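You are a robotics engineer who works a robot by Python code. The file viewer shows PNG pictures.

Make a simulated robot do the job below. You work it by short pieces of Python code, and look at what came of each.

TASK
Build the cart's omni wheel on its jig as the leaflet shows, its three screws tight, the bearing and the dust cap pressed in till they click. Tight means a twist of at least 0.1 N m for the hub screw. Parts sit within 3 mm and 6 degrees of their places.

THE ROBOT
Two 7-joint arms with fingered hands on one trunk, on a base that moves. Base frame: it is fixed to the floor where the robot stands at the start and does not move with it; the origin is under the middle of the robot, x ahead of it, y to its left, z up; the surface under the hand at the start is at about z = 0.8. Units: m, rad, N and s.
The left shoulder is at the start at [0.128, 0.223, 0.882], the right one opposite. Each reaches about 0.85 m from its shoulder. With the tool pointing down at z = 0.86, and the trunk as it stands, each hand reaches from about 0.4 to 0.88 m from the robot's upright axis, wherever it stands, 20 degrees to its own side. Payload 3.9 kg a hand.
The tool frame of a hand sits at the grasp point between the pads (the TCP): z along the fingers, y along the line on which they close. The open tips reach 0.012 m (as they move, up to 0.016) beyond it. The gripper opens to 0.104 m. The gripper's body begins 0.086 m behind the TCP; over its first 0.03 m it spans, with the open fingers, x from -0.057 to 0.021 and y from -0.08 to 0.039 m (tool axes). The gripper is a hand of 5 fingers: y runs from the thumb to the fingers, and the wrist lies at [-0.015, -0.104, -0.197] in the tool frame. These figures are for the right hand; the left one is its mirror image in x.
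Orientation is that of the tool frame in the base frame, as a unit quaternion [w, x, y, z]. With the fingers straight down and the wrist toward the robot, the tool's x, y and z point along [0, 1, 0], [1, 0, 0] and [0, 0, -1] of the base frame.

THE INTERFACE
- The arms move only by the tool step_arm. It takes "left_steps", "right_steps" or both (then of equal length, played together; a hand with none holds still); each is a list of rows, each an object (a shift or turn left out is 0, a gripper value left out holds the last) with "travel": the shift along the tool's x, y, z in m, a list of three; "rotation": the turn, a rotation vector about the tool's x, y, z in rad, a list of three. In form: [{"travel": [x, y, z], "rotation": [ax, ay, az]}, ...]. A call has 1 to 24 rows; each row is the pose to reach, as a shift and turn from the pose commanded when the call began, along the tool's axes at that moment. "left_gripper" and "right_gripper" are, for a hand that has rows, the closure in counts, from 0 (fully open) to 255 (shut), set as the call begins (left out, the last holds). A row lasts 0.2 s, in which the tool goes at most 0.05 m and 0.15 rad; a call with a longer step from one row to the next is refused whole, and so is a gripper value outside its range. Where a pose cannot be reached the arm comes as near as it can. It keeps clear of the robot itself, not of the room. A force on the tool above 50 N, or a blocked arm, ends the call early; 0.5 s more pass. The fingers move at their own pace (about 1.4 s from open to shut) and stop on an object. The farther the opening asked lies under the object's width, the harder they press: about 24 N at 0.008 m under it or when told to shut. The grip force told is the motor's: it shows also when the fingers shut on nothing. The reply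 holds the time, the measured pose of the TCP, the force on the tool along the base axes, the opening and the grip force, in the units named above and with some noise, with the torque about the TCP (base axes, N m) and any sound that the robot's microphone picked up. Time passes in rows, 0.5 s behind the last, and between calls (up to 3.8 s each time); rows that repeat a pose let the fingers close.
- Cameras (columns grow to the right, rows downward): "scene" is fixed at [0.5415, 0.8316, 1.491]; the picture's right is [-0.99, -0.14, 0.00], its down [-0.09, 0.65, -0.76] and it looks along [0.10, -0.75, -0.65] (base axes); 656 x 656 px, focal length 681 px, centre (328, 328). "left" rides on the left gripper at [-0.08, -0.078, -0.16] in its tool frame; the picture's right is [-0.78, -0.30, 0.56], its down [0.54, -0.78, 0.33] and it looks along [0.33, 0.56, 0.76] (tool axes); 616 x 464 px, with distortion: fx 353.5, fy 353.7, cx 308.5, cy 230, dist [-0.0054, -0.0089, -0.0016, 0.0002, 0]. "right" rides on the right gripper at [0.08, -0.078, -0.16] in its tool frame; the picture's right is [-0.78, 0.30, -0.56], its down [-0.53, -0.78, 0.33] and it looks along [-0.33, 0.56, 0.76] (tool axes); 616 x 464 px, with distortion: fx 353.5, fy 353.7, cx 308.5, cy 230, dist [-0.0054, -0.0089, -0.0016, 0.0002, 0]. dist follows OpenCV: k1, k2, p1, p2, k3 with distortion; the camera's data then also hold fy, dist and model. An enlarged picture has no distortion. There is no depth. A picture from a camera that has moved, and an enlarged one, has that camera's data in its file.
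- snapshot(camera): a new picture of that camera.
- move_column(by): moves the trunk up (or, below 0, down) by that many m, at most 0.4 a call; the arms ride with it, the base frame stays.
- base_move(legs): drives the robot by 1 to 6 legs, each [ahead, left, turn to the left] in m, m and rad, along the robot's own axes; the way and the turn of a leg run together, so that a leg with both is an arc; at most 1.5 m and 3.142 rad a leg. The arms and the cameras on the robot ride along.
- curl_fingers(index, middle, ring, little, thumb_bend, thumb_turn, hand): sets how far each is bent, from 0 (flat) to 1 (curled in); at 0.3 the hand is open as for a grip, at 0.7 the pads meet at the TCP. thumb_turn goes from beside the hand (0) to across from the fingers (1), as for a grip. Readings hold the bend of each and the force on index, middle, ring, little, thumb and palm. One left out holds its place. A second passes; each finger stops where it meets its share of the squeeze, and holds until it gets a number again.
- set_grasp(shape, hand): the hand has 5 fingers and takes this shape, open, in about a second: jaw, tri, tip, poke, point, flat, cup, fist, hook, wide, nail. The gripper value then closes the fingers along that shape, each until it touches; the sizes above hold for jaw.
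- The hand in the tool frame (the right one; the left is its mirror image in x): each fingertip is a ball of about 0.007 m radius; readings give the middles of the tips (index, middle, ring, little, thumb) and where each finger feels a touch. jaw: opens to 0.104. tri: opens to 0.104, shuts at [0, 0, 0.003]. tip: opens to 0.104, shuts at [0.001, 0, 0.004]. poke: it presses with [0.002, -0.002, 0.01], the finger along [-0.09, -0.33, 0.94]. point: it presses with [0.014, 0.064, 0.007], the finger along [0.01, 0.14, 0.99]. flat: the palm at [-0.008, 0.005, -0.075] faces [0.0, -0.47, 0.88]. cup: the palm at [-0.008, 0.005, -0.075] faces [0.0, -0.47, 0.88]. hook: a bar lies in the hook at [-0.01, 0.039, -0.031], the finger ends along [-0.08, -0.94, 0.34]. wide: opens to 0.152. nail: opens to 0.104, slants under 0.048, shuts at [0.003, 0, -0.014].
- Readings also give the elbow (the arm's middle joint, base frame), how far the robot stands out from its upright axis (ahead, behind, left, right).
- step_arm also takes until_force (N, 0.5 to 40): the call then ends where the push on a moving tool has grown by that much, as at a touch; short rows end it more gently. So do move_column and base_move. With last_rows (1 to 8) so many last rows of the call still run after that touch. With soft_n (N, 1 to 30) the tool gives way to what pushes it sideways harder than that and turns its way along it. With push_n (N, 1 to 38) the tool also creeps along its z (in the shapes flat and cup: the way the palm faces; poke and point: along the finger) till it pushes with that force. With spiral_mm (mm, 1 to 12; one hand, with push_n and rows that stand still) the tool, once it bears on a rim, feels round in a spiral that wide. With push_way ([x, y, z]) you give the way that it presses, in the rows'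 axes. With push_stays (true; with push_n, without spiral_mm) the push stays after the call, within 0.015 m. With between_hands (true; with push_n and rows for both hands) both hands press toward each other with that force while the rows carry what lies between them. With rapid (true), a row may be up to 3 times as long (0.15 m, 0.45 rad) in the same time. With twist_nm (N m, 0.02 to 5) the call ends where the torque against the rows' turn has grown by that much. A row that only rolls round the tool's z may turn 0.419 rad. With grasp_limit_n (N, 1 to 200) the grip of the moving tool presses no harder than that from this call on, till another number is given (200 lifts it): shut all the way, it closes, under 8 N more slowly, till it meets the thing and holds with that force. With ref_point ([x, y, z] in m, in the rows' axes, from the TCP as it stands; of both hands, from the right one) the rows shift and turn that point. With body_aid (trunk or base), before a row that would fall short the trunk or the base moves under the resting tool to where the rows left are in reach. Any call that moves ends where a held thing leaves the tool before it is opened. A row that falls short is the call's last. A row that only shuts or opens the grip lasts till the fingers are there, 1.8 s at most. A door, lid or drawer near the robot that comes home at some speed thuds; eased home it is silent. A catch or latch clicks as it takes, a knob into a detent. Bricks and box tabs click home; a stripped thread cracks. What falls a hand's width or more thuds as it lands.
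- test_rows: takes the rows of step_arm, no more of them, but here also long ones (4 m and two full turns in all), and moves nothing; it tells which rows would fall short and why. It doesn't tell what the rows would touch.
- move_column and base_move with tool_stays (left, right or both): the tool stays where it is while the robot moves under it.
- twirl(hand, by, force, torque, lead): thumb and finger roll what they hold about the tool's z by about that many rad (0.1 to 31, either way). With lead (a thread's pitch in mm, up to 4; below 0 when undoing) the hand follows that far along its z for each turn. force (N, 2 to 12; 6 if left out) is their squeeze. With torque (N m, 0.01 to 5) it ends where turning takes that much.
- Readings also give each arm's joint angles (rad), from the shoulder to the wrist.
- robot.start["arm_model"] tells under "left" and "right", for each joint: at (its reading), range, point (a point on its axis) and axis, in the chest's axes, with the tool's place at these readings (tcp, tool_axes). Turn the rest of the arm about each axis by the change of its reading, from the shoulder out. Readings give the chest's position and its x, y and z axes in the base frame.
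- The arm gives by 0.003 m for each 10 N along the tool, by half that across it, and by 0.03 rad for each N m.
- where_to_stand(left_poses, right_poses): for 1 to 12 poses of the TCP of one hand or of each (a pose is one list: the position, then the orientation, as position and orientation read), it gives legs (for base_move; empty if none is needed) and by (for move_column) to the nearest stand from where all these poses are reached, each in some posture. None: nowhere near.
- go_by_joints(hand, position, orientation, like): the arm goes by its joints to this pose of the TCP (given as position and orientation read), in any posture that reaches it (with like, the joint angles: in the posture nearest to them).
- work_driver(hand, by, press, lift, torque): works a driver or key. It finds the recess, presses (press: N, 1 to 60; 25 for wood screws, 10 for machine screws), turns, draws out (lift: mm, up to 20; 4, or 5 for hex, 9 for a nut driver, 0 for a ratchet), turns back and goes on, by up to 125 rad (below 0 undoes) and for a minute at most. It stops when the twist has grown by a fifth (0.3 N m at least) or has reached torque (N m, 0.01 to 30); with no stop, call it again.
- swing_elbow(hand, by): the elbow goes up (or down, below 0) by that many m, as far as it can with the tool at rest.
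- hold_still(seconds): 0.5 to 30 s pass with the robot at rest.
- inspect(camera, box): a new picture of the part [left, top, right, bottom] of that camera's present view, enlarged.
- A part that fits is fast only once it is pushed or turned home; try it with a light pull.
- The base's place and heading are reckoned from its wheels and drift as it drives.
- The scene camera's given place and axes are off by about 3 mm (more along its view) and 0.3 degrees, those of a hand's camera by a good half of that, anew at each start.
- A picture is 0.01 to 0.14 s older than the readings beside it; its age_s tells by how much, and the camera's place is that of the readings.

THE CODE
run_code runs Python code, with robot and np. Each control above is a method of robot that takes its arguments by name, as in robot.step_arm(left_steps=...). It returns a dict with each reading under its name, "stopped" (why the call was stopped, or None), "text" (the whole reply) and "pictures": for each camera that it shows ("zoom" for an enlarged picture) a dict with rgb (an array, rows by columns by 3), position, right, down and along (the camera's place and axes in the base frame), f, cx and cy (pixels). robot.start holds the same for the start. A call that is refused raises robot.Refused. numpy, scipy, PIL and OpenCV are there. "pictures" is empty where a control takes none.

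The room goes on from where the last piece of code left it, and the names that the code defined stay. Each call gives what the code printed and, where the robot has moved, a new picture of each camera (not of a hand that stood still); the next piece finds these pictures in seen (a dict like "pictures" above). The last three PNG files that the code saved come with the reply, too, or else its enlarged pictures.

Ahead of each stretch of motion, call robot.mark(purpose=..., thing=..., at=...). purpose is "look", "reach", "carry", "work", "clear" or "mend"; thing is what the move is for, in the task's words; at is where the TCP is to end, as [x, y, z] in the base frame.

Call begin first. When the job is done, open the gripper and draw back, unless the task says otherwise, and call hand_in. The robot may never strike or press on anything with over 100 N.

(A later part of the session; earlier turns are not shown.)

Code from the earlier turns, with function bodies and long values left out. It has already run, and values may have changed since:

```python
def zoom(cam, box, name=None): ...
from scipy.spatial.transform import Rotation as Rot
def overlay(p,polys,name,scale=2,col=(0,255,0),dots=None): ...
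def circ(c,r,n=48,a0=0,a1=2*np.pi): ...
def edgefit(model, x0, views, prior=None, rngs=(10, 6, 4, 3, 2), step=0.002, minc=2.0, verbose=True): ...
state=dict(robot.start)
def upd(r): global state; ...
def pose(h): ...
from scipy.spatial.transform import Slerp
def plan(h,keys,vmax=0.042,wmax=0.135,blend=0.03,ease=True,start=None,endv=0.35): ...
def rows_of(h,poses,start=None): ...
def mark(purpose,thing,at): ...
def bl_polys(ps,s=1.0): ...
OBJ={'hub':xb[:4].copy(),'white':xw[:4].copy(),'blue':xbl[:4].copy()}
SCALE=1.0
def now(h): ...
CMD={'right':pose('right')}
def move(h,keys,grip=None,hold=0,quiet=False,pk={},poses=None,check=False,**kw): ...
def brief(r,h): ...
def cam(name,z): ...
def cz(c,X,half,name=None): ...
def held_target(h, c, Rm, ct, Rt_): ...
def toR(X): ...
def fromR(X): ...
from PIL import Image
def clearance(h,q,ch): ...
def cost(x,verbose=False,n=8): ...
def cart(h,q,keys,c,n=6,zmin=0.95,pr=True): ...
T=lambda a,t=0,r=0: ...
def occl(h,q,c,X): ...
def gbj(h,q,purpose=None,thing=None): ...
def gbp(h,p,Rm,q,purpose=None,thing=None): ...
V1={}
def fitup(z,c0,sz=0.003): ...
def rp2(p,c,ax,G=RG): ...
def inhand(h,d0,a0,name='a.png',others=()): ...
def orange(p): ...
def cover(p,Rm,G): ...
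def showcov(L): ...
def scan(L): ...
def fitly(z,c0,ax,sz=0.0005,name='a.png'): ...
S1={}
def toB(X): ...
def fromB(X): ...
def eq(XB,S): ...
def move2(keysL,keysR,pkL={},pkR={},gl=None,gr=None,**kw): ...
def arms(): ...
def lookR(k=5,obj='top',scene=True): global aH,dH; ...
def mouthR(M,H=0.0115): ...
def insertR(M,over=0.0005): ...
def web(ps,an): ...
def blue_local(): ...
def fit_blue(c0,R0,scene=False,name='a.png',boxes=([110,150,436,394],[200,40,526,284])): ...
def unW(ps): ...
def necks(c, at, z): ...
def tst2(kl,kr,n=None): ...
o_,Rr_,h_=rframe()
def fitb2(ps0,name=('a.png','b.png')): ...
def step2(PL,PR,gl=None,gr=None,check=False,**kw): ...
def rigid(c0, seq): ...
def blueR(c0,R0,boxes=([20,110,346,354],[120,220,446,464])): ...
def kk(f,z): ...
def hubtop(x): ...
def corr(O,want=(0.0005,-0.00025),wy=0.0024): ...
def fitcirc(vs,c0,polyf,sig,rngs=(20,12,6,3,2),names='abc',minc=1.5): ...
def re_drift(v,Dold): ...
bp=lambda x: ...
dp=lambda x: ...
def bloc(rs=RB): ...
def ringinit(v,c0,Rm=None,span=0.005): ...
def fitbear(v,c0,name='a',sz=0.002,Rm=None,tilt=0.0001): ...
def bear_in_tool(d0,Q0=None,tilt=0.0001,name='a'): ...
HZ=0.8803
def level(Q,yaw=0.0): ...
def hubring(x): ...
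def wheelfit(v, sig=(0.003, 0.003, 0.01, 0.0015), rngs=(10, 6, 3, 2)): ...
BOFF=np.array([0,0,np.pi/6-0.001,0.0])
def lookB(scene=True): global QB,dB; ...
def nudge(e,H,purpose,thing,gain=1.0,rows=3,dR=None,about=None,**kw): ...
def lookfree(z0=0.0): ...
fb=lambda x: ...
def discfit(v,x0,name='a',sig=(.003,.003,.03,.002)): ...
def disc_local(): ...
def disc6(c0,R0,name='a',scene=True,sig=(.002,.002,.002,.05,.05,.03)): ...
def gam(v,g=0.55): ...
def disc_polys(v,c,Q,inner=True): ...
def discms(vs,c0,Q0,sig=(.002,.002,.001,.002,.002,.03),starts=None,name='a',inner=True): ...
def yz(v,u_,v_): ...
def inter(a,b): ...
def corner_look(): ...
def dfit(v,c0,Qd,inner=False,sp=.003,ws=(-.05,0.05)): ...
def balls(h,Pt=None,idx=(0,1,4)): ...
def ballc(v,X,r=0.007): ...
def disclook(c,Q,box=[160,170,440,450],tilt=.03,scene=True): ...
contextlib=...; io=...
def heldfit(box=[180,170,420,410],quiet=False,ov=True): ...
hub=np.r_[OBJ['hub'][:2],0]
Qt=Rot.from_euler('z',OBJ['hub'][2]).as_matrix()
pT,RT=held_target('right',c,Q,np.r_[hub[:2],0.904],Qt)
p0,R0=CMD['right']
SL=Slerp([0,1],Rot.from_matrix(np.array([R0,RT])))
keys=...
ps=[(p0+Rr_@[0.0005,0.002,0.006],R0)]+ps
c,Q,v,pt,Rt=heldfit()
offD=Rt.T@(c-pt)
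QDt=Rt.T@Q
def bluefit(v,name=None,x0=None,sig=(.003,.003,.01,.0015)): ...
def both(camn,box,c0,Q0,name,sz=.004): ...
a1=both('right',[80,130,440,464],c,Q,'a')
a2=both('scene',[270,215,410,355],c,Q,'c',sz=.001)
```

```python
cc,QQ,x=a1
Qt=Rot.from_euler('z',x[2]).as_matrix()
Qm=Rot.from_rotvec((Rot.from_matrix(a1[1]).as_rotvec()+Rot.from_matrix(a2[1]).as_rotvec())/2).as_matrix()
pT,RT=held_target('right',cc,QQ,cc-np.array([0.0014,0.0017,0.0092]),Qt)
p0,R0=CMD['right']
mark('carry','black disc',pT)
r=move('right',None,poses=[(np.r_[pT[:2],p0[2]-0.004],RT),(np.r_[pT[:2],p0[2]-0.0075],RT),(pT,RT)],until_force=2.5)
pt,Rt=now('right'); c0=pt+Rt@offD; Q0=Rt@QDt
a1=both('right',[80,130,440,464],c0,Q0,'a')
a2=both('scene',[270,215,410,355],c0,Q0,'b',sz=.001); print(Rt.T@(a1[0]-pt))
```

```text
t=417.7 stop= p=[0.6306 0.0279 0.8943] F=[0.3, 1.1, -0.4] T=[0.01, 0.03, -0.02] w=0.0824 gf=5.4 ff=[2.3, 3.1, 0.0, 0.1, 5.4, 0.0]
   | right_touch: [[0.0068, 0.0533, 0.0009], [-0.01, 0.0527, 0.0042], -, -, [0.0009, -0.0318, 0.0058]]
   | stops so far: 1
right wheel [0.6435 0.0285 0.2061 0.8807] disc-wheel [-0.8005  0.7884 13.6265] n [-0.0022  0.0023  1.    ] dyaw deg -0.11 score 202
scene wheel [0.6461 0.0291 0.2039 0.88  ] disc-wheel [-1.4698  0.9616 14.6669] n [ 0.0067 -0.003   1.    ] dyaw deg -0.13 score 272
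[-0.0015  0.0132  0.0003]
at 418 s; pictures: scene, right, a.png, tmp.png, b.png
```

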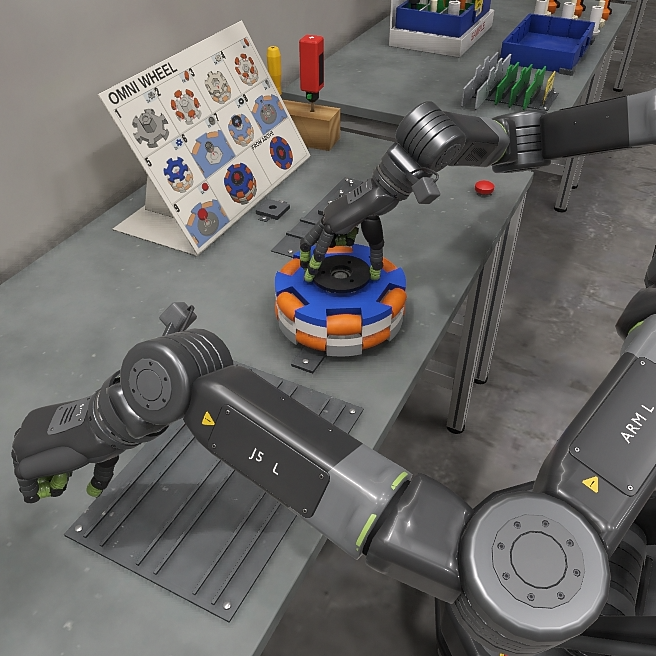

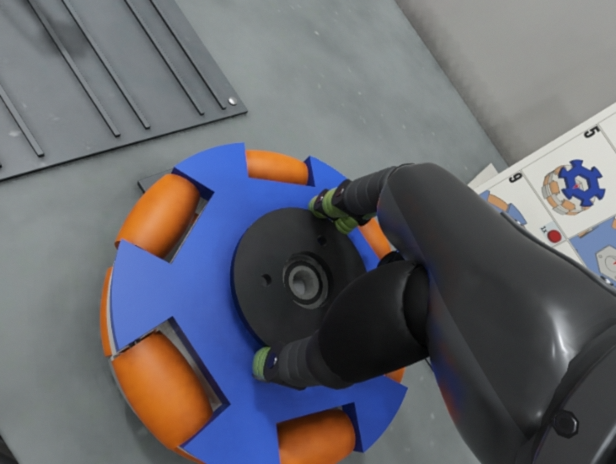

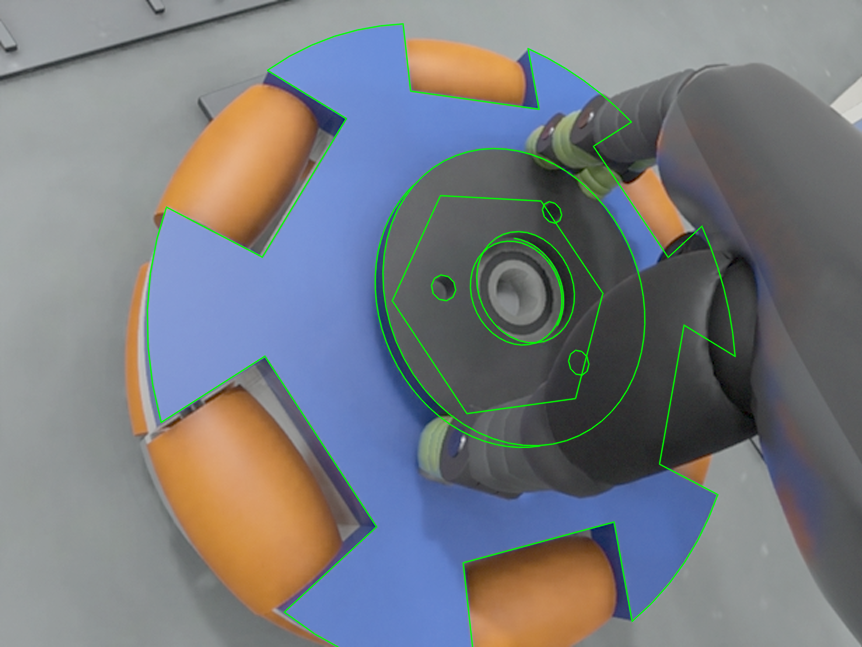

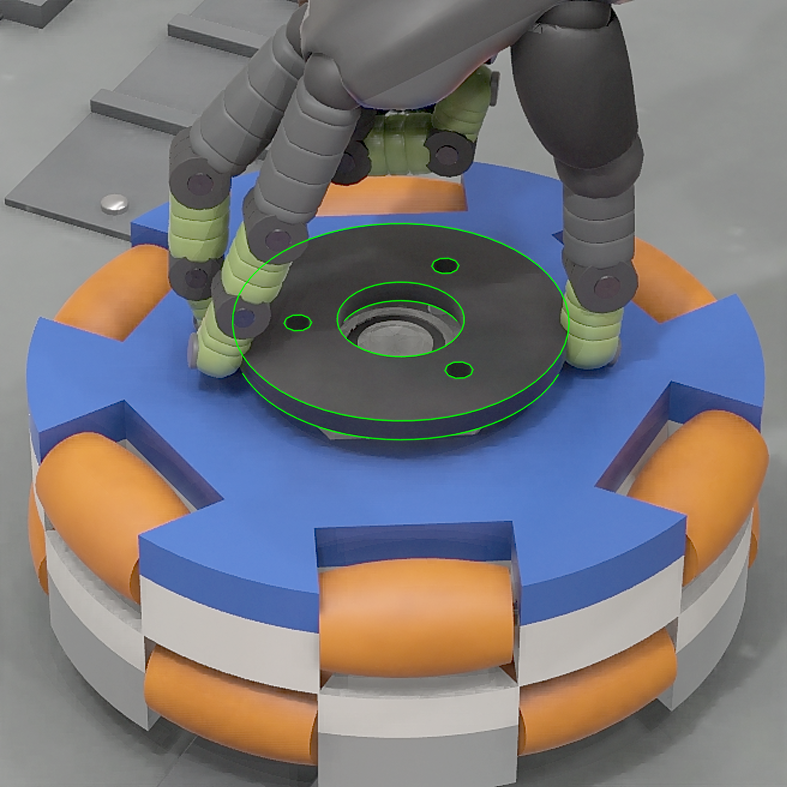

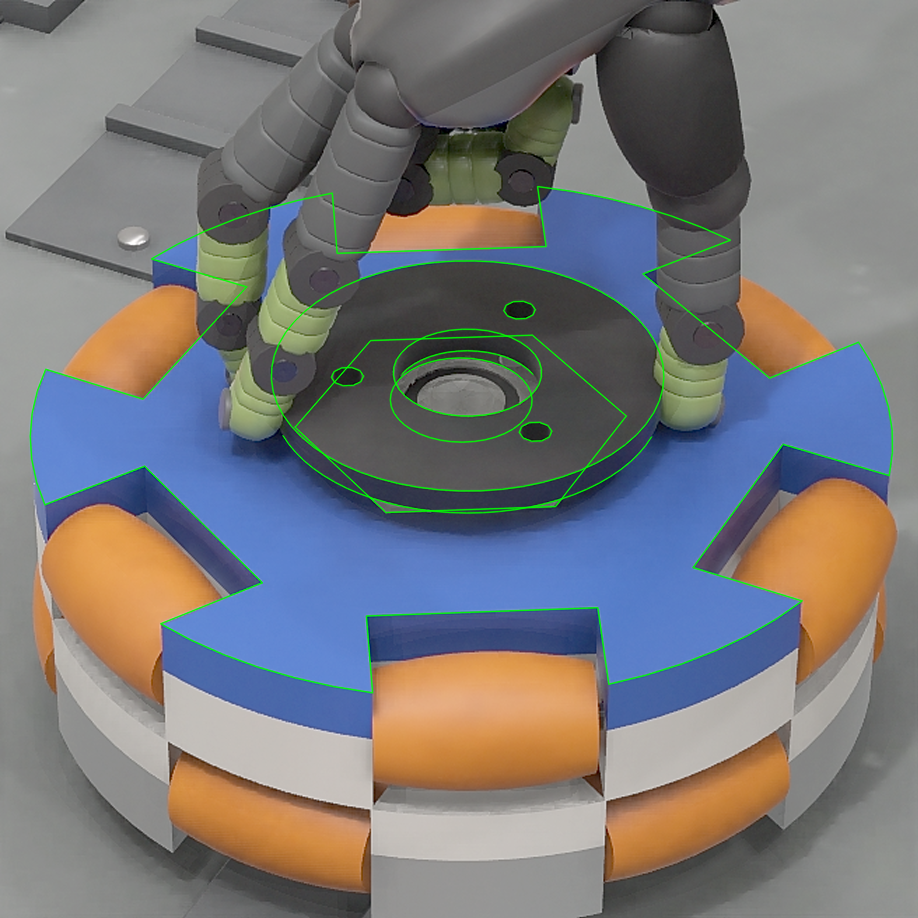

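```python
def joint(a1,a2):
    A=np.zeros((3,3)); b=np.zeros(3)
    for (cc,QQ,x),n in ((a1,'right'),(a2,'scene')):
        o=robot.snapshot(camera=n)['pictures'][n]['position']; d=cc-np.array(o); d/=np.linalg.norm(d)
        P=np.eye(3)-0.97*np.outer(d,d); A+=P; b+=P@(cc-np.r_[x[:2],x[3]])
    return np.linalg.solve(A,b)
e=joint(a1,a2)-[-0.0001,0.0003,0]; print(e*1e3)
p0,R0=CMD['right']; t=p0-np.r_[e[:2],0]+[0.0006,0.0001,0]
mark('carry','black disc',t)
r=move('right',None,poses=[(t,R0),(t,R0)],grasp_limit_n=5)
print(state['right_fingertips'])
def dchk(c0=None,Q0=None):
    global a1,a2
    pt,Rt=now('right')
    if c0 is None: c0=pt+Rt@offD; Q0=Rt@QDt
    a1=both('right',[80,130,440,464],c0,Q0,'a'); a2=both('scene',[270,215,410,355],c0,Q0,'b',sz=.001)
    e=joint(a1,a2)-[-0.0001,0.0003,0]; print('e',e*1e3,'in tool',Rt.T@(a1[0]-pt)); return e
e=dchk()
```

```text
[-1.3593  0.7796 14.6754]
t=418.5 stop= p=[0.6323 0.0277 0.8939] F=[0.3, -0.5, -1.8] T=[0.03, 0.0, 0.02] w=0.0822 gf=4.4 ff=[3.2, 1.4, 0.1, 0.0, 4.4, 0.0]
   | right_touch: [[0.0071, 0.0537, 0.0008], [-0.0094, 0.054, 0.0053], -, -, [0.001, -0.0312, 0.0062]]
   | stops so far: 1
[[0.0081, 0.06, 0.0017], [-0.0119, 0.0589, 0.0037], [-0.0246, -0.0068, -0.0554], [-0.0361, -0.0085, -0.0628], [0.0018, -0.0375, 0.0063]]
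right wheel [0.6444 0.0278 0.207  0.8809] disc-wheel [ 1.6054  0.8262 14.5521] n [0.003  0.014  0.9999] dyaw deg -0.27 score 202
scene wheel [0.6461 0.029  0.2039 0.8799] disc-wheel [ 1.3972  0.7086 15.0779] n [0.0053 0.0091 0.9999] dyaw deg -0.16 score 269
e [ 1.4267  0.6397 15.1339] in tool [-0.0015  0.0133 -0.0004]
at 419 s; pictures: scene, a.png, tmp.png, b.png
```

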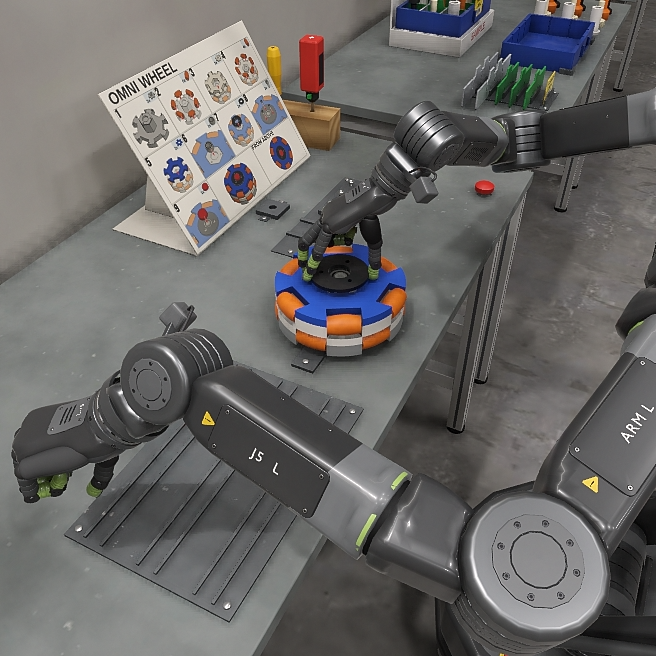

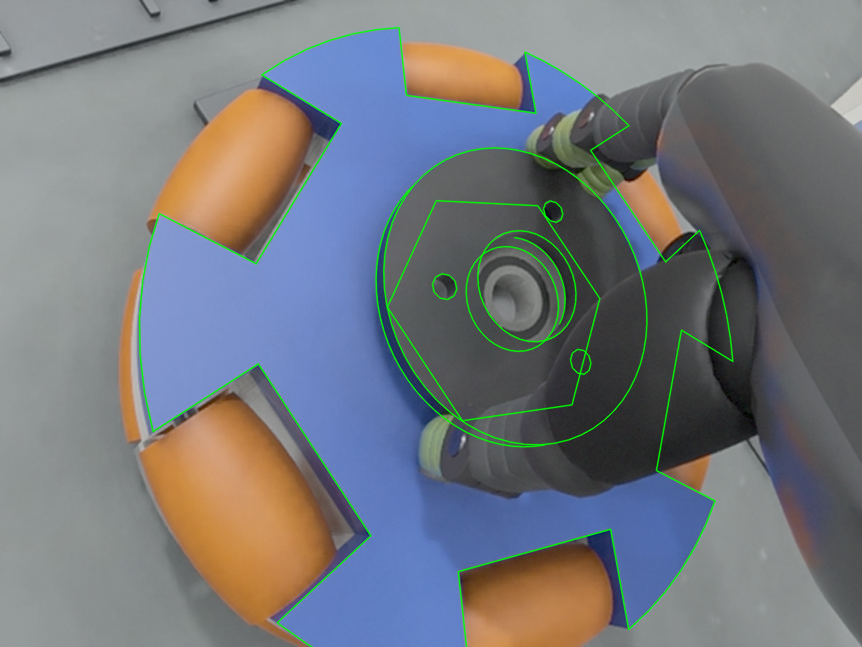

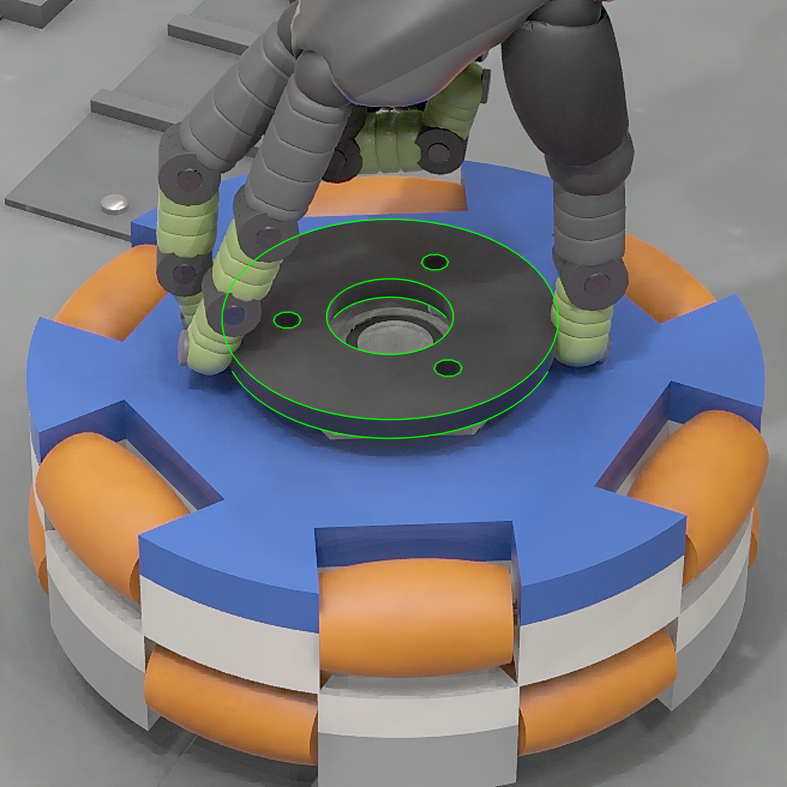

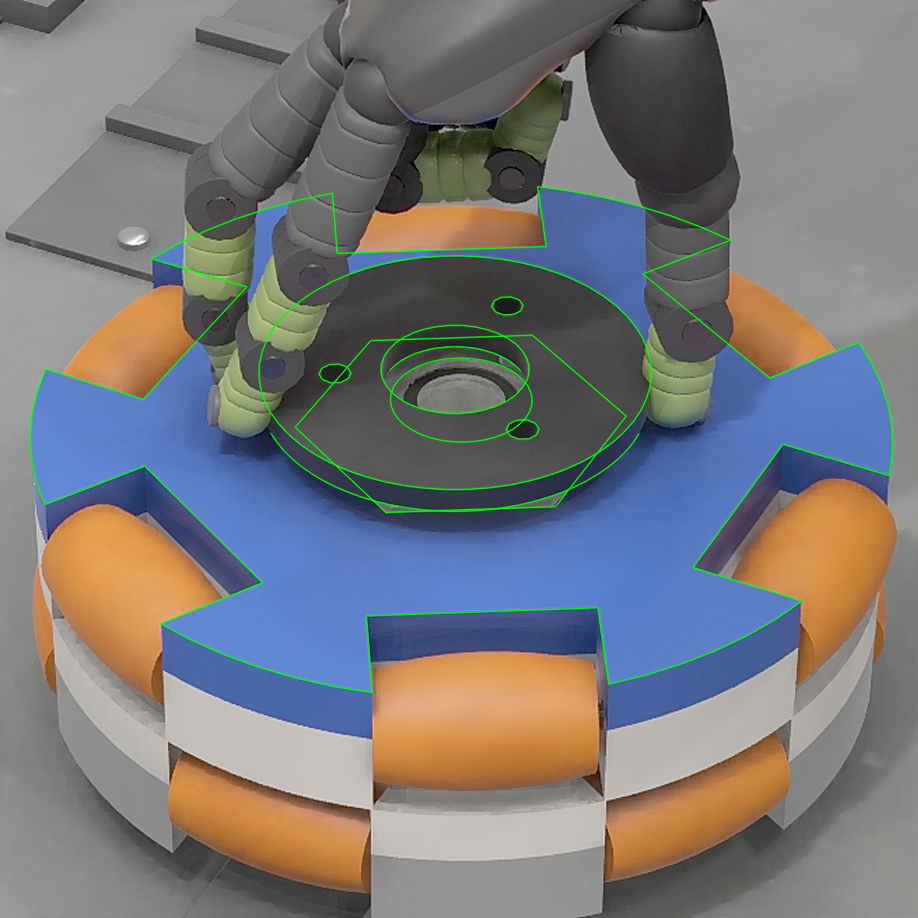

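```python
p0,R0=CMD['right']; t=p0+[0,-0.0004,-0.0007]
mark('carry','black disc',t)
r=move('right',None,poses=[(t,R0)]*3,grasp_limit_n=2)
print(state['right_fingertips'])
e=dchk()
```

```text
t=419.3 stop= p=[0.633  0.0264 0.8934] F=[-0.8, 0.0, -0.6] T=[0.02, 0.03, 0.0] w=0.0826 gf=2.4 ff=[2.1, 0.7, 0.1, 0.0, 2.6, 0.0]
   | right_mean force: [-0.24, 0.2, -0.81]
   | right_touch: [[0.0065, 0.0542, 0.0016], [-0.0094, 0.0528, 0.0048], -, -, [0.0008, -0.0314, 0.0068]]
   | stops so far: 1
[[0.0088, 0.0602, 0.0018], [-0.0119, 0.0589, 0.0037], [-0.0246, -0.0068, -0.0554], [-0.0361, -0.0085, -0.0628], [0.0019, -0.0376, 0.0063]]
right wheel [0.6451 0.0263 0.2053 0.8809] disc-wheel [ 1.6468  0.1563 13.6411] n [0.0022 0.0233 0.9997] dyaw deg -0.34 score 201
scene wheel [0.6461 0.029  0.204  0.8799] disc-wheel [ 1.4434  0.5588 14.2588] n [0.0043 0.0153 0.9999] dyaw deg -0.03 score 264
e [ 1.5606 -0.0393 14.0002] in tool [-0.0015  0.0132 -0.0003]
at 419 s; pictures: scene, a.png, tmp.png, b.png
```

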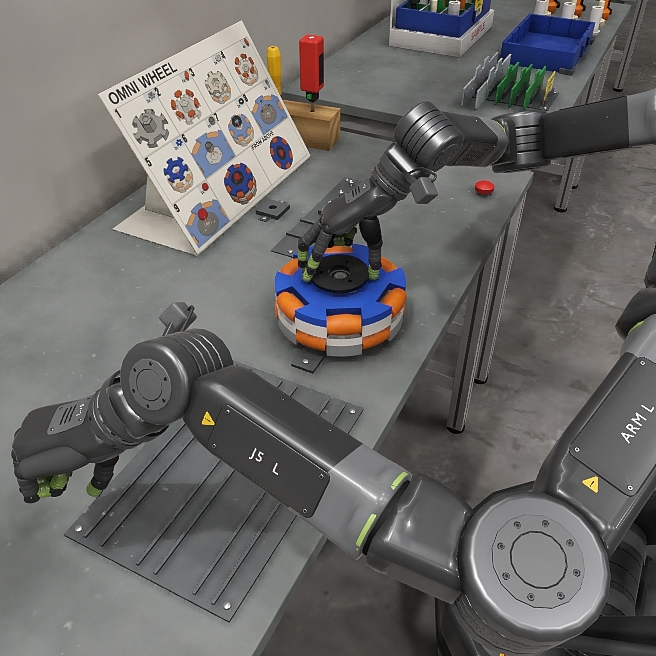

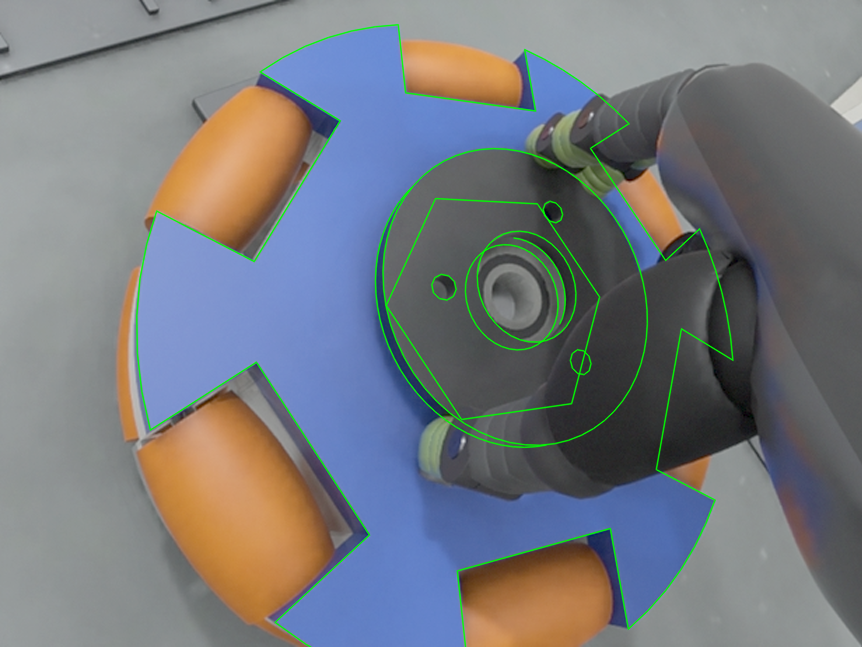

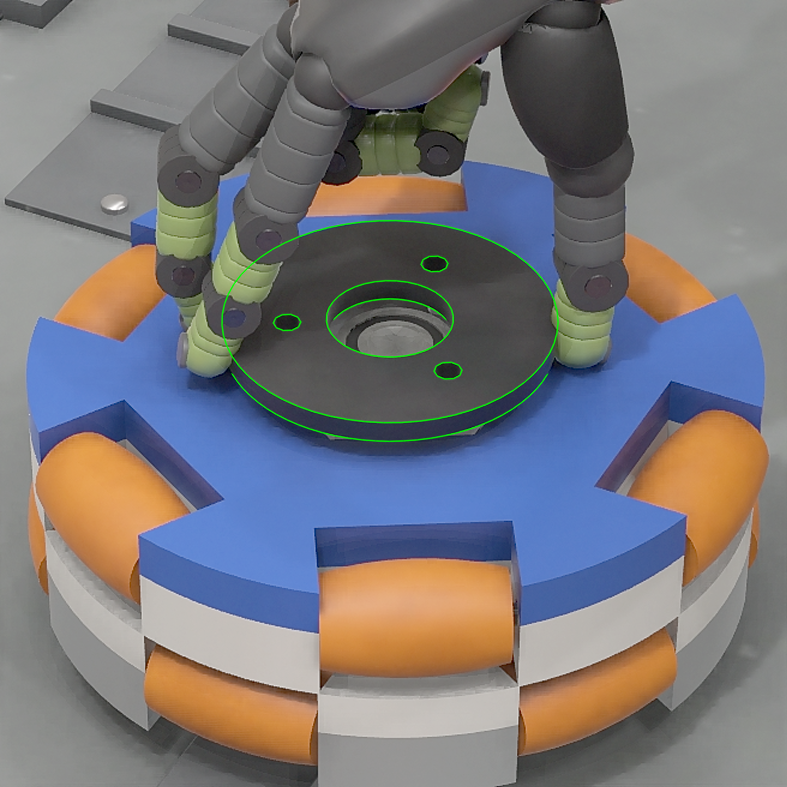

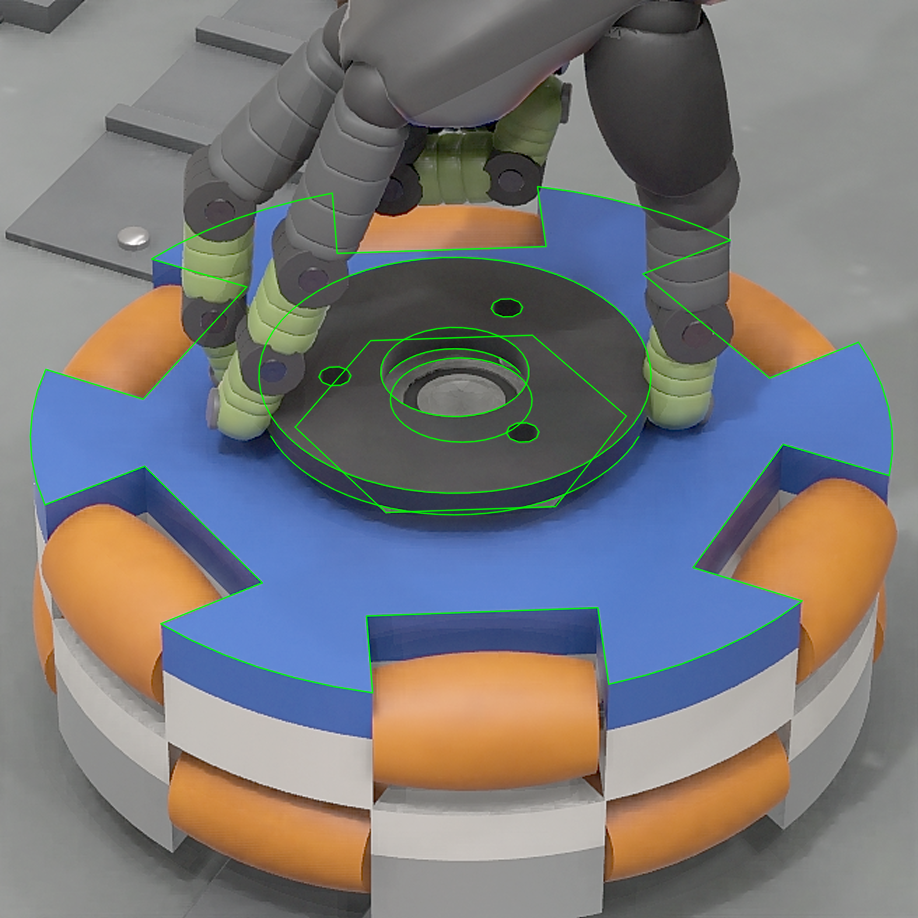

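```python
p0,R0=CMD['right']; t=p0+[-0.0012,0.0,-0.0003]
mark('carry','black disc',t)
r=move('right',None,poses=[(t,R0)])
e=dchk()
```

```text
t=419.8 stop= p=[0.631  0.0277 0.8946] F=[-0.1, -1.0, -0.2] T=[-0.01, 0.04, 0.0] w=0.0826 gf=2.7 ff=[1.9, 0.6, 0.0, 0.0, 2.5, 0.0]
   | right_touch: [[0.0065, 0.0539, 0.001], [-0.0106, 0.053, 0.0031], -, -, [0.0006, -0.0317, 0.006]]
   | stops so far: 1
right wheel [0.6441 0.0282 0.2075 0.8806] disc-wheel [-0.4221 -0.7821 13.5556] n [0.0115 0.0031 0.9999] dyaw deg -0.01 score 203
scene wheel [0.6461 0.029  0.2037 0.8799] disc-wheel [-0.3874 -0.5012 13.7537] n [ 0.0097 -0.0014  1.    ] dyaw deg 0.07 score 266
e [-0.2768 -1.0849 13.5364] in tool [-0.0015  0.0128 -0.0004]
at 420 s; pictures: scene, a.png, tmp.png, b.png
```

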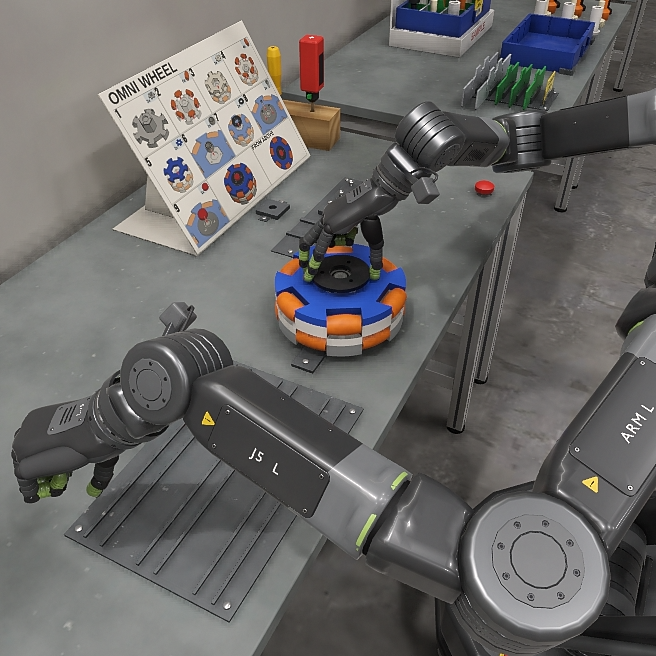

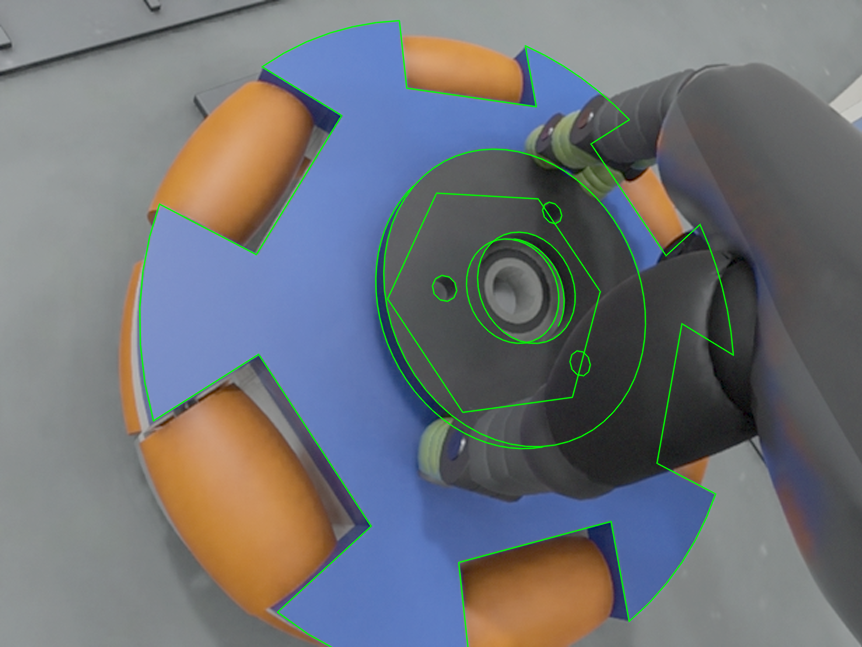

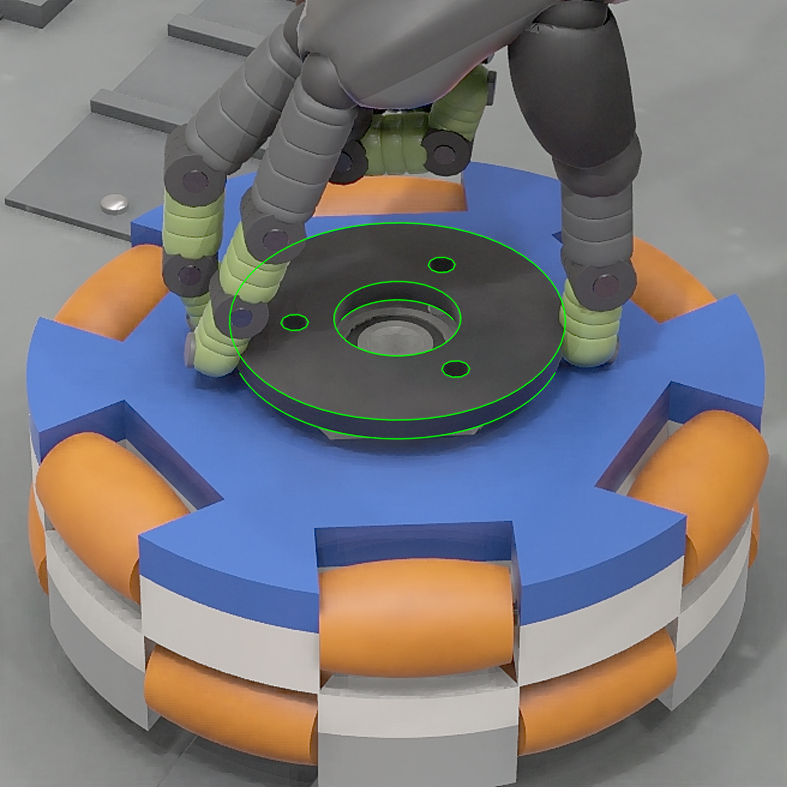

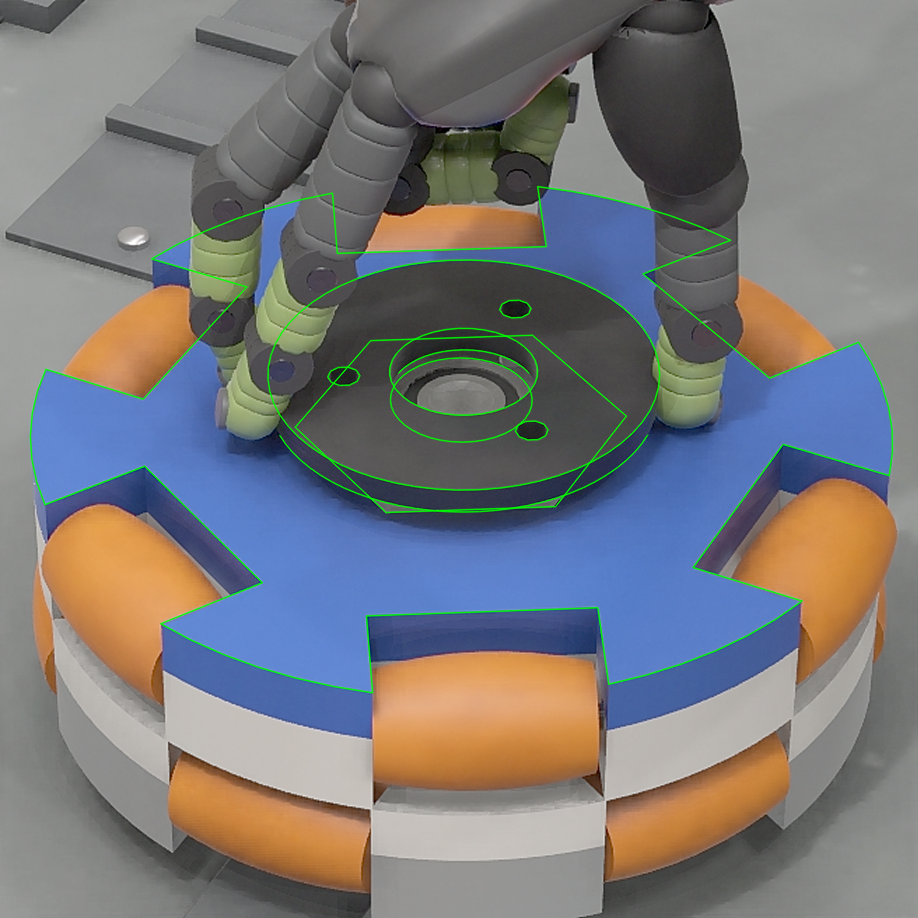

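```python
p0,R0=CMD['right']; t=p0+[0.0001,0.0007,-0.0018]
mark('carry','black disc',t)
r=move('right',None,poses=[(p0+[0.0001,0.0007,-0.0006],R0),(t,R0),(t,R0),(t,R0)],until_force=2)
e=dchk()
Image.fromarray(gam(cz('right',a1[0]-[0,0,0.004],52))['rgb']).save('a.png'); Image.fromarray(gam(cz('scene',a1[0]-[0,0,0.004],45))['rgb']).save('b.png')
```

```text
t=421.1 stop=stopped in row 4 (right hand): the force on the tool changed p=[0.632  0.0274 0.8927] F=[0.4, -0.4, 0.0] T=[-0.01, 0.05, 0.02] w=0.083 gf=2.9 ff=[1.6, 0.5, 0.0, 0.0, 3.2, 0.1]
   | right_mean force: [-0.63, 0.37, 0.7]
   | right_touch: [[0.0073, 0.0541, 0.0011], [-0.0096, 0.0533, 0.0025], -, -, [-0.0015, -0.035, 0.0085]]
   | stops so far: 1
right wheel [0.6441 0.0282 0.2082 0.8809] disc-wheel [ 0.1034 -0.2199 12.4133] n [ 0.0178 -0.0041  0.9998] dyaw deg -0.17 score 201
scene wheel [0.6461 0.029  0.2039 0.8799] disc-wheel [-0.1951  0.5799 13.2194] n [ 0.0208 -0.0133  0.9997] dyaw deg 0.07 score 259
e [-0.0084 -0.3819 12.7436] in tool [-0.0019  0.0127 -0.0001]
at 421 s; pictures: scene, tmp.png, a.png, b.png
```

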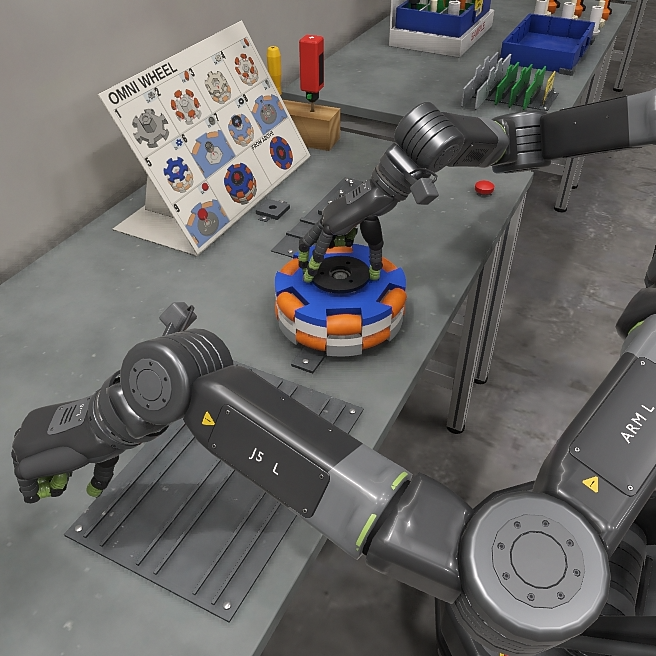

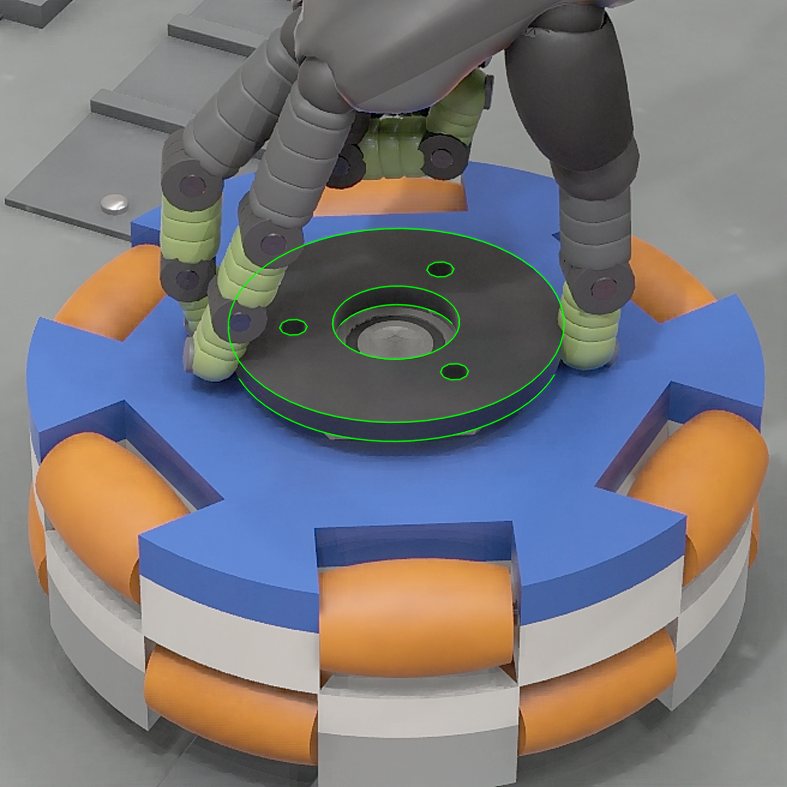

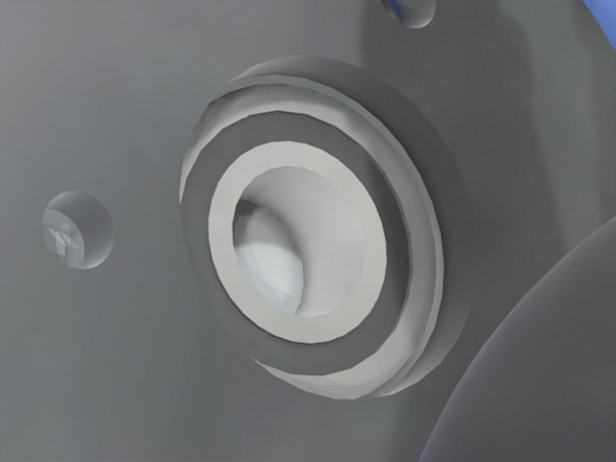

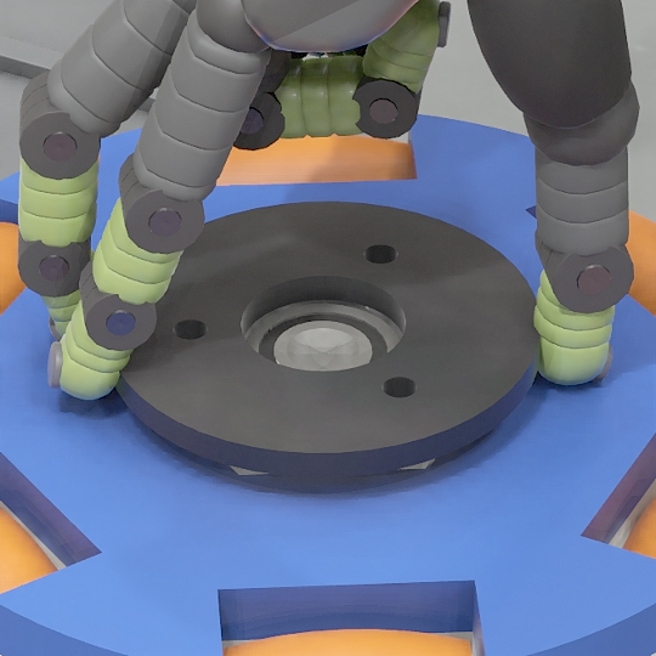

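```python
print(state['right_bend'])
mark('clear','black disc',pose('right')[0])
r=upd(robot.curl_fingers(hand='right',index=0.26,middle=0.27,thumb_bend=0.28)); brief(r,'right'); print(state['right_fingertips'])
hubc=np.r_[a1[2][:2],a1[2][3]]
e=dchk(hubc+[0,0,0.007],Rot.from_euler('z',0.207).as_matrix())
Image.fromarray(gam(cz('right',a1[0]-[0,0,0.004],75))['rgb']).save('a.png'); Image.fromarray(gam(cz('scene',a1[0]-[0,0,0.004],45))['rgb']).save('b.png')
```

```text
[0.29, 0.3, 0.95, 0.96, 0.36, 0.98]
t=422.4 stop= p=[0.6321 0.0274 0.8926] F=[-1.0, 0.0, -0.2] T=[0.03, -0.01, 0.0] w=0.0891 gf=0.4 ff=[0.0, 0.0, 0.2, 0.0, 0.2, 0.1]
   | right_mean force: [0.18, 0.08, 0.49]
   | stops so far: 1
[[0.0085, 0.0588, 0.0024], [-0.0114, 0.0615, 0.0028], [-0.0246, -0.0068, -0.0554], [-0.0361, -0.0085, -0.0628], [0.0005, -0.0433, 0.0048]]
right wheel [0.6441 0.0281 0.2082 0.8809] disc-wheel [ 1.5088 -0.4558  4.2276] n [-0.0148 -0.0074  0.9999] dyaw deg 0.5 score 209
scene wheel [0.6461 0.029  0.2039 0.8799] disc-wheel [0.568  1.1045 6.8775] n [ 0.0002 -0.0037  1.    ] dyaw deg 0.64 score 273
e [ 0.7381 -0.2901  5.9002] in tool [-0.0027  0.0139  0.0081]
at 422 s; pictures: scene, right, tmp.png, a.png, b.png
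```

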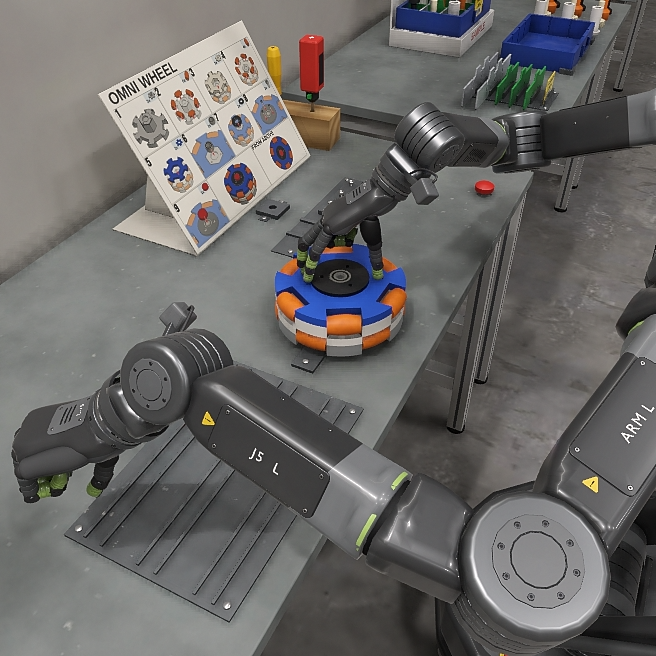

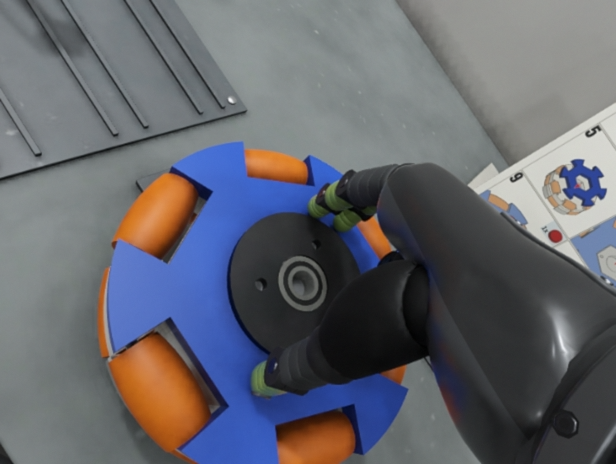

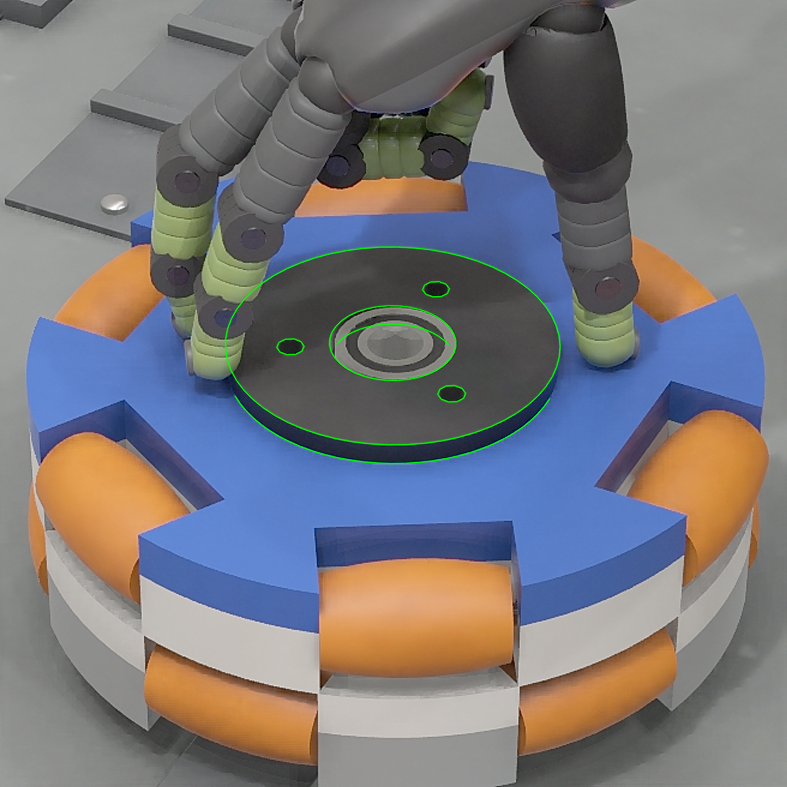

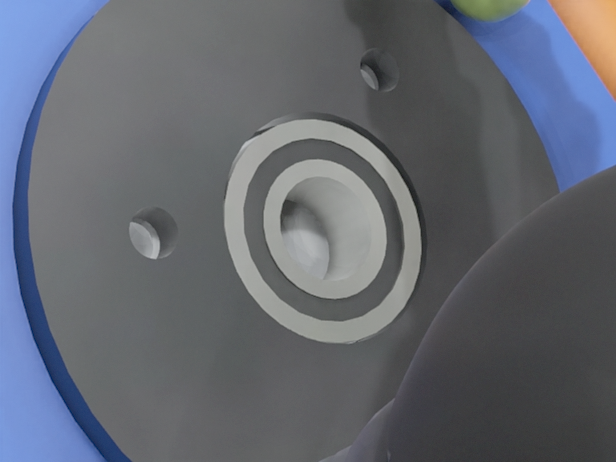

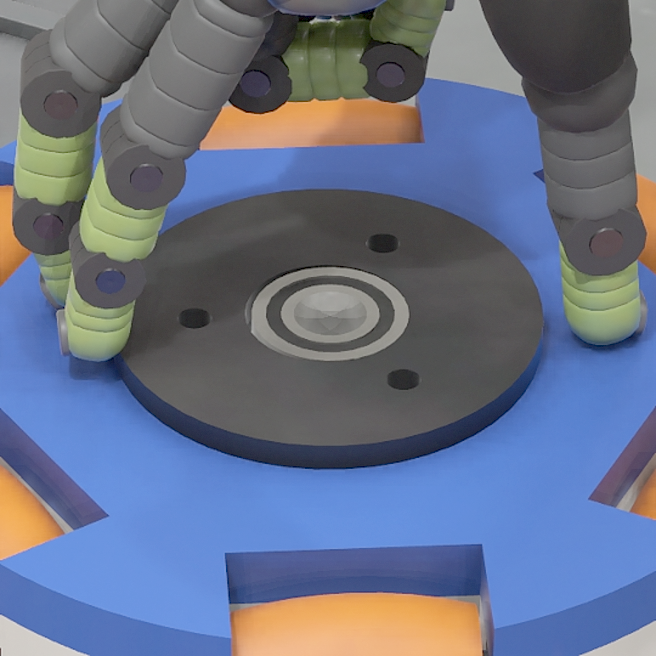

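```python
DISC=dict(off=np.array([0.00065,-0.0002]),yaw=0.2068+np.radians(0.55))
_=zoom('scene',[90,10,330,250],'a.png')
_=zoom('scene',[255,25,365,155],'b.png')
_=zoom('scene',[295,160,385,250],'c.png')
print(list(S1.keys()),list(V1.keys()))
```

```text
['blue', 'black', 'bc', 'scr', 'drv', 'hub'] ['blue', 'black', 'bear', 'cap', 'scr', 'cap2', 'cap2_D']
at 422 s; pictures: a.png, b.png, c.png
```

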